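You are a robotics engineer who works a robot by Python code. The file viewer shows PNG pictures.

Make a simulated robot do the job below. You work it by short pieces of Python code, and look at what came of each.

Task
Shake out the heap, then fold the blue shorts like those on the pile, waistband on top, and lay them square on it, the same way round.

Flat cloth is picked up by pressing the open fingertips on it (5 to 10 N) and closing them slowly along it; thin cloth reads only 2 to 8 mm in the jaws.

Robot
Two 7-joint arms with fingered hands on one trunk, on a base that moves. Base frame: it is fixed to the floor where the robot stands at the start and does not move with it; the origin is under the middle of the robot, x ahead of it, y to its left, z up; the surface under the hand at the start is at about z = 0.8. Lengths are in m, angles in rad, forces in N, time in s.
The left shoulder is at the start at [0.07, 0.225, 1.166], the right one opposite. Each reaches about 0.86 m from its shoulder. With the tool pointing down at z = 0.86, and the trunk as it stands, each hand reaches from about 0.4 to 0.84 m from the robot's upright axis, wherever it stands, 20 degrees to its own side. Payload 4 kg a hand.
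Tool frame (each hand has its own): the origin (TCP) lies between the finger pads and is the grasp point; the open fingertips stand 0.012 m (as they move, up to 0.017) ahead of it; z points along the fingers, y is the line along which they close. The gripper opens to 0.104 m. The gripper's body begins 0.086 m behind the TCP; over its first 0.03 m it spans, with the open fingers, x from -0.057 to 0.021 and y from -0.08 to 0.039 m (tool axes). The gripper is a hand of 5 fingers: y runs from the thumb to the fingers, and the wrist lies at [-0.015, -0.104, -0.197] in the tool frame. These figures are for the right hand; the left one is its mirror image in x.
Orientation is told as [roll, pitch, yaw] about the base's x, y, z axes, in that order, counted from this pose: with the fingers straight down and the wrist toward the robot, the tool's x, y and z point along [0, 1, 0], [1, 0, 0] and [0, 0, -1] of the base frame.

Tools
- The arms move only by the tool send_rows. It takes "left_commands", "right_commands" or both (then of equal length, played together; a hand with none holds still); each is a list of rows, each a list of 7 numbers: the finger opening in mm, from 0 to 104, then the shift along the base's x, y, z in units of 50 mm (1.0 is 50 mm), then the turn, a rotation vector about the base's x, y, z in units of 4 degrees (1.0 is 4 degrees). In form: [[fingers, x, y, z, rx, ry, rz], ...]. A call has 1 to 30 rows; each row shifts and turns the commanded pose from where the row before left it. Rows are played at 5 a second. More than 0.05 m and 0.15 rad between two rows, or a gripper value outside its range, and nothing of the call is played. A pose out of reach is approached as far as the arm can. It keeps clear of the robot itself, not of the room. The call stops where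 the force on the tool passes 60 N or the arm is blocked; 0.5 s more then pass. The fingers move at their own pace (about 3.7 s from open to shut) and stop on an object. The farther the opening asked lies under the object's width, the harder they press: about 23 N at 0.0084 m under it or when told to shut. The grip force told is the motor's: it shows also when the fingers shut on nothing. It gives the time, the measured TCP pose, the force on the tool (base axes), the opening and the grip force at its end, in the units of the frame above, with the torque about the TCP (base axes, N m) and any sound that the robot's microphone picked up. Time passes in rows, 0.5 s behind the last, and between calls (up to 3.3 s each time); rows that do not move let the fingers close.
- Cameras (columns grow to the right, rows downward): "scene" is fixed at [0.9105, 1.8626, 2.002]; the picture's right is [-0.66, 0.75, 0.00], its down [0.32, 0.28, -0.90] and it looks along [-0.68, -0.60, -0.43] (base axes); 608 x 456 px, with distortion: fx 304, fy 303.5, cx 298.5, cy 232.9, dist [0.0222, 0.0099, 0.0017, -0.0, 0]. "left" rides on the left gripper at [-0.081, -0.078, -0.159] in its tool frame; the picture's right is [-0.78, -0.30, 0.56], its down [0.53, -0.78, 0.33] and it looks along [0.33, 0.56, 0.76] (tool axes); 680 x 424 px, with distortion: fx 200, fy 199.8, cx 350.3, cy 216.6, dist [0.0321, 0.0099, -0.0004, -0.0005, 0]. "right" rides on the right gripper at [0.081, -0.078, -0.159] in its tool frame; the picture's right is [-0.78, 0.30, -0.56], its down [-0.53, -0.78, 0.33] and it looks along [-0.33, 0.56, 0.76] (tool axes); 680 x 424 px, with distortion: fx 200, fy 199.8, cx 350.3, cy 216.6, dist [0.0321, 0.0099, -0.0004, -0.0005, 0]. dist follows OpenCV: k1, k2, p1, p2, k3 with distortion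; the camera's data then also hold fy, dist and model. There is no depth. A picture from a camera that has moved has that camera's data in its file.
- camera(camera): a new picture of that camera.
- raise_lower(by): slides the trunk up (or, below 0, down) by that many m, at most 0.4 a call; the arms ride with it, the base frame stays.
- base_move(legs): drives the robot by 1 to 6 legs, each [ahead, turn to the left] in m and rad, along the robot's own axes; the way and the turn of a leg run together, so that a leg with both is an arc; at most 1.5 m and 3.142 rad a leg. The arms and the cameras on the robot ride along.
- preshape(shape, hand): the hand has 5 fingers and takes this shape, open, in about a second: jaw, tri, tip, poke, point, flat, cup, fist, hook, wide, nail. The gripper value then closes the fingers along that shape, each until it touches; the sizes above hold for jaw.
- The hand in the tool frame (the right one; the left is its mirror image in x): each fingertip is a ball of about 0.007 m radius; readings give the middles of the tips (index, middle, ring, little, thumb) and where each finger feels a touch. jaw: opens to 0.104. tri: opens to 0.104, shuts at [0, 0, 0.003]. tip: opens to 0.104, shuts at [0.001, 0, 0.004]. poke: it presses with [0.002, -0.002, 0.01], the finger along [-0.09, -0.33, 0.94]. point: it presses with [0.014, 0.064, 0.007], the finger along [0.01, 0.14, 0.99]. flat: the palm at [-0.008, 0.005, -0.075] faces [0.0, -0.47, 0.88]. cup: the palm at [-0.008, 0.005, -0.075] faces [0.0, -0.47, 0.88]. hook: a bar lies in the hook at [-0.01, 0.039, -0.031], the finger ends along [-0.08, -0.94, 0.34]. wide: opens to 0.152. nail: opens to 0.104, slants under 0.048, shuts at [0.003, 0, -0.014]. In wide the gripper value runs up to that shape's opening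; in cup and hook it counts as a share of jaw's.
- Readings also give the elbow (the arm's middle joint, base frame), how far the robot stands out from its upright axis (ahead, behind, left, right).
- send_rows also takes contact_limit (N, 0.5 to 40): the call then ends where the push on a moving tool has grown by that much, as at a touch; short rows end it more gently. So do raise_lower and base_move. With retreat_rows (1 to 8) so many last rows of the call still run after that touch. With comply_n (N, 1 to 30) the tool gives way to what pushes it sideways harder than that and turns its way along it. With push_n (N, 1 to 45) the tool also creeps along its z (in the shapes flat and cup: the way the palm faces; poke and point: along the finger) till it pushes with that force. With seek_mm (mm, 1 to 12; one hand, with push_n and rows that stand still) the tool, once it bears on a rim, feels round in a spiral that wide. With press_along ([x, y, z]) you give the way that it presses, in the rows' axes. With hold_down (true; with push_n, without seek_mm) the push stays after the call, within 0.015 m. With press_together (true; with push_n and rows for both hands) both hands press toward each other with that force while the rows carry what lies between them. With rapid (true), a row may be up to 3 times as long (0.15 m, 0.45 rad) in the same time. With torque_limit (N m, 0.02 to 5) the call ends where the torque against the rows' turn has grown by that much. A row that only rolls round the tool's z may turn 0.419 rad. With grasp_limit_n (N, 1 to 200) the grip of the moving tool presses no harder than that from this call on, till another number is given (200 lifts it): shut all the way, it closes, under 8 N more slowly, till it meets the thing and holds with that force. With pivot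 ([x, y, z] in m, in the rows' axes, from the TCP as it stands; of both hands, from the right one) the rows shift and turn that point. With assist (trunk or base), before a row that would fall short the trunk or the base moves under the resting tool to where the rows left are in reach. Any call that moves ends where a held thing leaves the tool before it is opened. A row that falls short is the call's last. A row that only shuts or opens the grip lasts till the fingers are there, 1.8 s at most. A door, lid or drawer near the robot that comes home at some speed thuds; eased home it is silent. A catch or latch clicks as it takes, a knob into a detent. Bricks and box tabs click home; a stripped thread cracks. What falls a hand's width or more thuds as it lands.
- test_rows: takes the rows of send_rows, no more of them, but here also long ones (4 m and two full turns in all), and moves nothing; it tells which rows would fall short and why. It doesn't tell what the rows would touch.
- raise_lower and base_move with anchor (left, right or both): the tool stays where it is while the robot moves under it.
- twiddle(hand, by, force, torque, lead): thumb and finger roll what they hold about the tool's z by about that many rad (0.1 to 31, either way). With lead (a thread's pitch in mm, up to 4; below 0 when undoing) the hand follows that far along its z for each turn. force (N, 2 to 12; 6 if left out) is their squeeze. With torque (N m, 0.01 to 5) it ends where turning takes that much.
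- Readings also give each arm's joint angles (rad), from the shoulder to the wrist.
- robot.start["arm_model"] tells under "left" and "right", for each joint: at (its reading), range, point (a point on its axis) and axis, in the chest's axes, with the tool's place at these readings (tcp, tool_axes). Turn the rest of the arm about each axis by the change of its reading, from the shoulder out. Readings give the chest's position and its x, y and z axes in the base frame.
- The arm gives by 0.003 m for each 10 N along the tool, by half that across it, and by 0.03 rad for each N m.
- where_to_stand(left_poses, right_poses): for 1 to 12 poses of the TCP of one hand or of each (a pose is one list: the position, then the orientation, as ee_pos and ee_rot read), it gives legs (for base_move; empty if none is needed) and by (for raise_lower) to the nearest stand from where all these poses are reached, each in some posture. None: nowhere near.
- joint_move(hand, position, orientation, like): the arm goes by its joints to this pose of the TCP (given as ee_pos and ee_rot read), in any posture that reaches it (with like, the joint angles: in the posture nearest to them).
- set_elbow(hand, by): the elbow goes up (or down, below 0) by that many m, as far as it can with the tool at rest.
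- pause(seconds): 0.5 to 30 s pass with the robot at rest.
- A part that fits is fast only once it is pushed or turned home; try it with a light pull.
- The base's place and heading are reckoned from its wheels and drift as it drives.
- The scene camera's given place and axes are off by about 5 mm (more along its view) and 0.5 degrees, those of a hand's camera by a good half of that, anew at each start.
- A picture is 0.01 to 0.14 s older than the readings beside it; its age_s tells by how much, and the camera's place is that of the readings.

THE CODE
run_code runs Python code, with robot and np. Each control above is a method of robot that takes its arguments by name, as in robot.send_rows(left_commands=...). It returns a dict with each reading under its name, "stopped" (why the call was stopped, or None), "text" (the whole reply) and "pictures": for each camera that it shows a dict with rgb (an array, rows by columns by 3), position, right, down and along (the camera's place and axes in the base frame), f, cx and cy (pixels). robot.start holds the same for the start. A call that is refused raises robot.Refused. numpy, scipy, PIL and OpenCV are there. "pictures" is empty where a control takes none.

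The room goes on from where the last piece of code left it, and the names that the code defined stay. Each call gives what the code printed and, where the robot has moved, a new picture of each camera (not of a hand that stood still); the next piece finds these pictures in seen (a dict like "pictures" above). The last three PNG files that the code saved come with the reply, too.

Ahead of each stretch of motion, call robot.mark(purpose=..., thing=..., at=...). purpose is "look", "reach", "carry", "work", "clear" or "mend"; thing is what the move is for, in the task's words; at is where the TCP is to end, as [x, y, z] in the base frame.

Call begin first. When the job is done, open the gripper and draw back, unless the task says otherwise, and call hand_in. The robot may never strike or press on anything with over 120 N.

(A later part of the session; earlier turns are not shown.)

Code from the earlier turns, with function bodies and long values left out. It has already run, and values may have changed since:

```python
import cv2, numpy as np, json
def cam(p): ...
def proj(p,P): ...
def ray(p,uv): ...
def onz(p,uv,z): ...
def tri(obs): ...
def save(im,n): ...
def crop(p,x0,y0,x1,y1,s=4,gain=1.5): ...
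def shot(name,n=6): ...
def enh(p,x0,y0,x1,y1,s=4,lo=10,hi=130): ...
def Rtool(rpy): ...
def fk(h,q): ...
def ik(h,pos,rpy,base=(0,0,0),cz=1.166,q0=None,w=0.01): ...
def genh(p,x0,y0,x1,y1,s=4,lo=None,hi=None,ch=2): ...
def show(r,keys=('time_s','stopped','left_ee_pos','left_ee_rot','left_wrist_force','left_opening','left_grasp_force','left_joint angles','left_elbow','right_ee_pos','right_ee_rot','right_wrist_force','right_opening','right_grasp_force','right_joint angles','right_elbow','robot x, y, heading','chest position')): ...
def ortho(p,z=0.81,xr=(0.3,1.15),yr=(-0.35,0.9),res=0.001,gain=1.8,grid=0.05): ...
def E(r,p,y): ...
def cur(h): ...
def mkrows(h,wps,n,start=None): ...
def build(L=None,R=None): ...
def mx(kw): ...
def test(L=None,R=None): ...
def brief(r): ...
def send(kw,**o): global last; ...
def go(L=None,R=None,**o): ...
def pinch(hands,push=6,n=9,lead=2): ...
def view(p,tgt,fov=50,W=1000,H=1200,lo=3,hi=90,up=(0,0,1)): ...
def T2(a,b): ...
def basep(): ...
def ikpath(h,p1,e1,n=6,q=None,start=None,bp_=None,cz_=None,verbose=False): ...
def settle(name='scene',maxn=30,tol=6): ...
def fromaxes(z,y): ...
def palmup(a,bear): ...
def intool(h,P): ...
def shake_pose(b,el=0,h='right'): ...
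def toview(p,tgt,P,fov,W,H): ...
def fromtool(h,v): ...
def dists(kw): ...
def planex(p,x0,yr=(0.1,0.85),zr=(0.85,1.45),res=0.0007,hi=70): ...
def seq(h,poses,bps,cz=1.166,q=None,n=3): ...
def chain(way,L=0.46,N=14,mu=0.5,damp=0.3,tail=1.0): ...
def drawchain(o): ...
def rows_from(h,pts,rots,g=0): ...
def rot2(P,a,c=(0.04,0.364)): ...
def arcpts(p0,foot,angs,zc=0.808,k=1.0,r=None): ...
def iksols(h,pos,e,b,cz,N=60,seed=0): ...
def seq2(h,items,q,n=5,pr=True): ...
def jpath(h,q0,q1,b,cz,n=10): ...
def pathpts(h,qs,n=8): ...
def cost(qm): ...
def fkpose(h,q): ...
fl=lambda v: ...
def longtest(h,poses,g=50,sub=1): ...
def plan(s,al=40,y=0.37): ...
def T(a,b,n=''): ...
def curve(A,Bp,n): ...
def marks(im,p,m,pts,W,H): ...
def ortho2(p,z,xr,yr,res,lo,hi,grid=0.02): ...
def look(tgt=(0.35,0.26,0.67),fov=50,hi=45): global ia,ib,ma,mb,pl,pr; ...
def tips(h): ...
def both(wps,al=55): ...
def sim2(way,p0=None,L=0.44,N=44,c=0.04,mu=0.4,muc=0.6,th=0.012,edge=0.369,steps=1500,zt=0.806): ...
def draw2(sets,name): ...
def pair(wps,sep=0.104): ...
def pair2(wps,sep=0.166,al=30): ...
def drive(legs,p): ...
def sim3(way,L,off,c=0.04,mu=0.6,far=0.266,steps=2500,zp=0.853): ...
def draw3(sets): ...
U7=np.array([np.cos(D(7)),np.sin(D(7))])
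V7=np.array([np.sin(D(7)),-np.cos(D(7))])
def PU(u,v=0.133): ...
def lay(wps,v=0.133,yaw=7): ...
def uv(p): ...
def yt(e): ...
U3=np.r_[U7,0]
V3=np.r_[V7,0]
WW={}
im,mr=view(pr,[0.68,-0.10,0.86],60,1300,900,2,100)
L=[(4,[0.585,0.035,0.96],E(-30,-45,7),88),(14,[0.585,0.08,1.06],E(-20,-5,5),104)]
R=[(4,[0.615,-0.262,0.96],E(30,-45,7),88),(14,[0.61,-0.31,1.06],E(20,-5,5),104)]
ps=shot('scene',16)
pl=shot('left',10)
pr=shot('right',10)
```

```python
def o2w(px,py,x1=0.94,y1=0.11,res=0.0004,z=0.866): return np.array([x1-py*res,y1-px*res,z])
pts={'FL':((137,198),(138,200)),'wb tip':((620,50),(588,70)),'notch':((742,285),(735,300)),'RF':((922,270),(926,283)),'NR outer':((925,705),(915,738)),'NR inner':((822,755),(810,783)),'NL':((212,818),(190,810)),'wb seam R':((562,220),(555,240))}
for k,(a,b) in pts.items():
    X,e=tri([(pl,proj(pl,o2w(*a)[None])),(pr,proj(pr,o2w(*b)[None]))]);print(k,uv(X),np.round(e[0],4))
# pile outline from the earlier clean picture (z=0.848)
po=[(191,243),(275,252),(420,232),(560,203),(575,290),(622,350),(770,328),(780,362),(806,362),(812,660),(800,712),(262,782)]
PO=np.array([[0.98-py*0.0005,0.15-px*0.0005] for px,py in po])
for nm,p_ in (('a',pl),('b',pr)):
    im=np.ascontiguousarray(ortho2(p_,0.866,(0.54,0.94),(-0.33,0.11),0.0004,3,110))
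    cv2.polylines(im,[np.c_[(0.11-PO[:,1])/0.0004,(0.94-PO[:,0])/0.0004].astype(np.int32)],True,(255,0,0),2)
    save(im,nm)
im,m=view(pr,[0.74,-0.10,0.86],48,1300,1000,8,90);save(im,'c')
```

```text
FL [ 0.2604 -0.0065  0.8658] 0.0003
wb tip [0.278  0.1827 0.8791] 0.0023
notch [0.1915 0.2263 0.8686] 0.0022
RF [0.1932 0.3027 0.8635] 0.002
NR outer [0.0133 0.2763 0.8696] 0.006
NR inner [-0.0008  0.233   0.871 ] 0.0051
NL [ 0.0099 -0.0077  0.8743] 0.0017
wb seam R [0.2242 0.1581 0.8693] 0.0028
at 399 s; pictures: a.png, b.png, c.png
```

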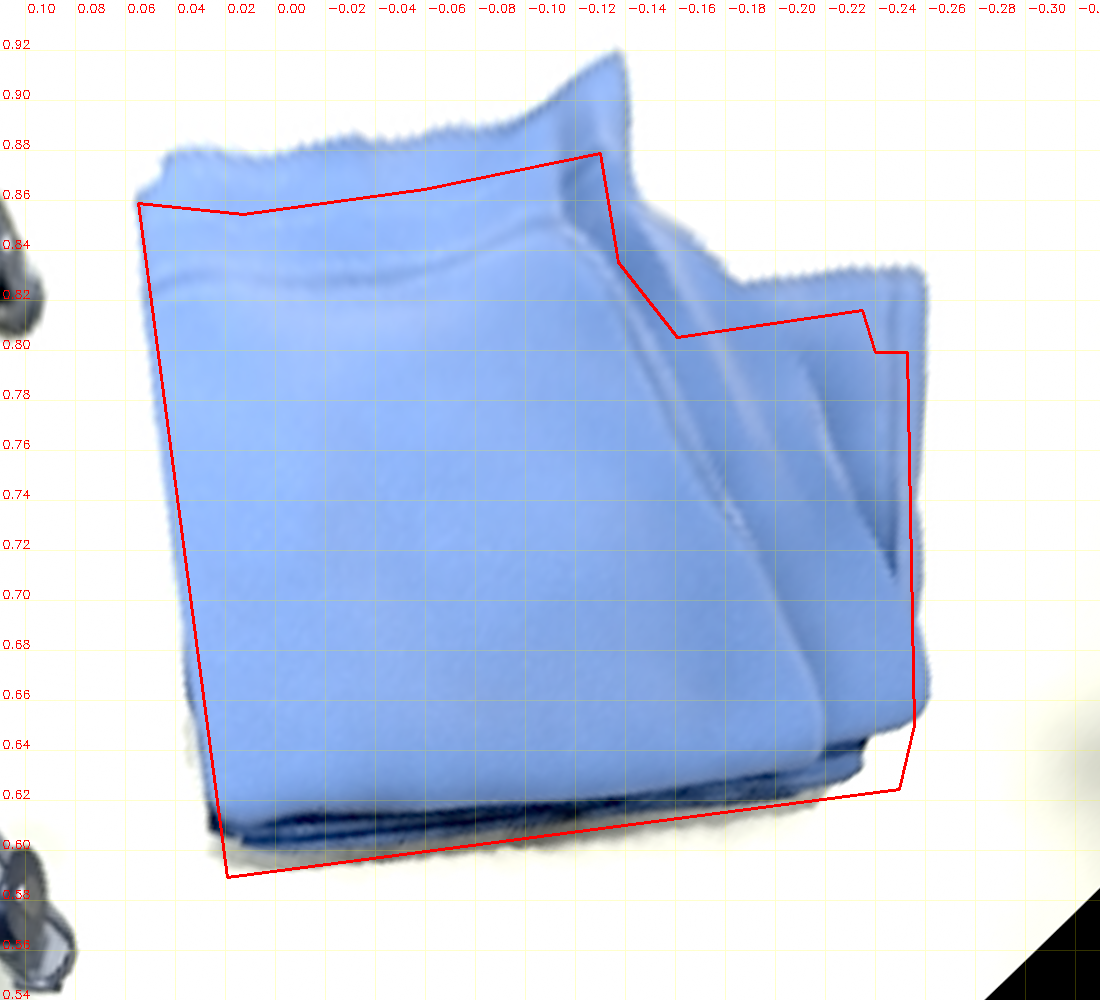

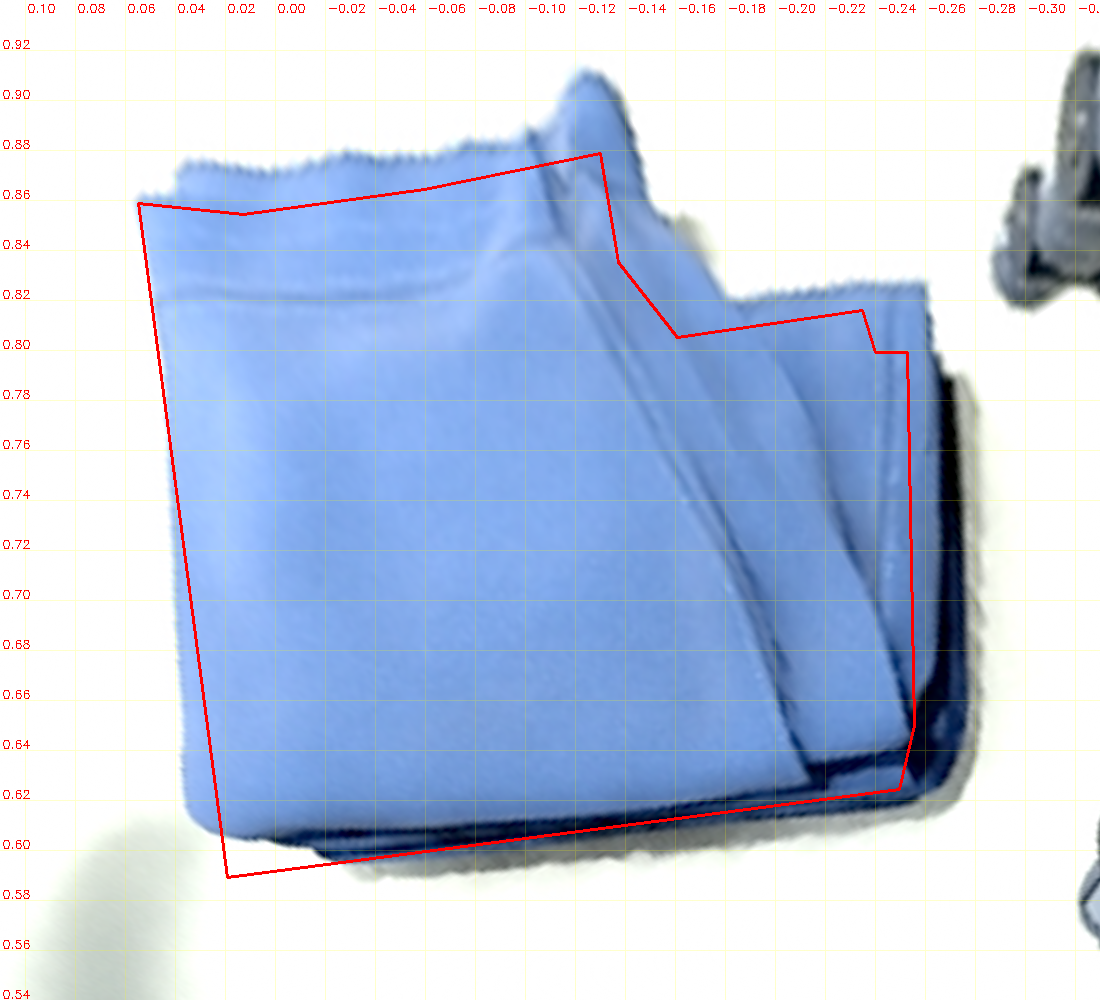

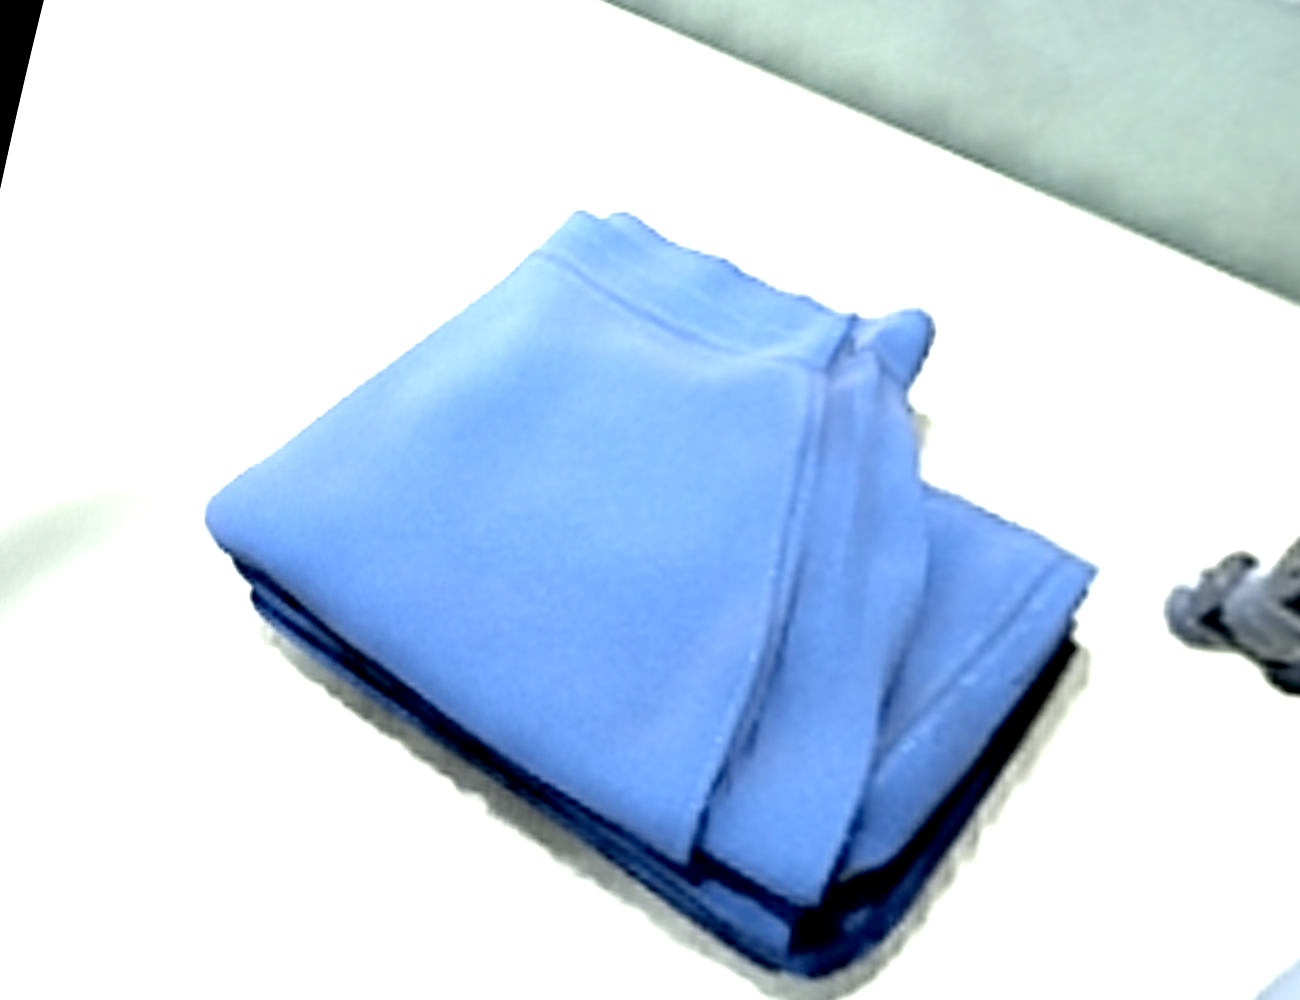

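Request:
hand_in()

```text
Handed in.
```

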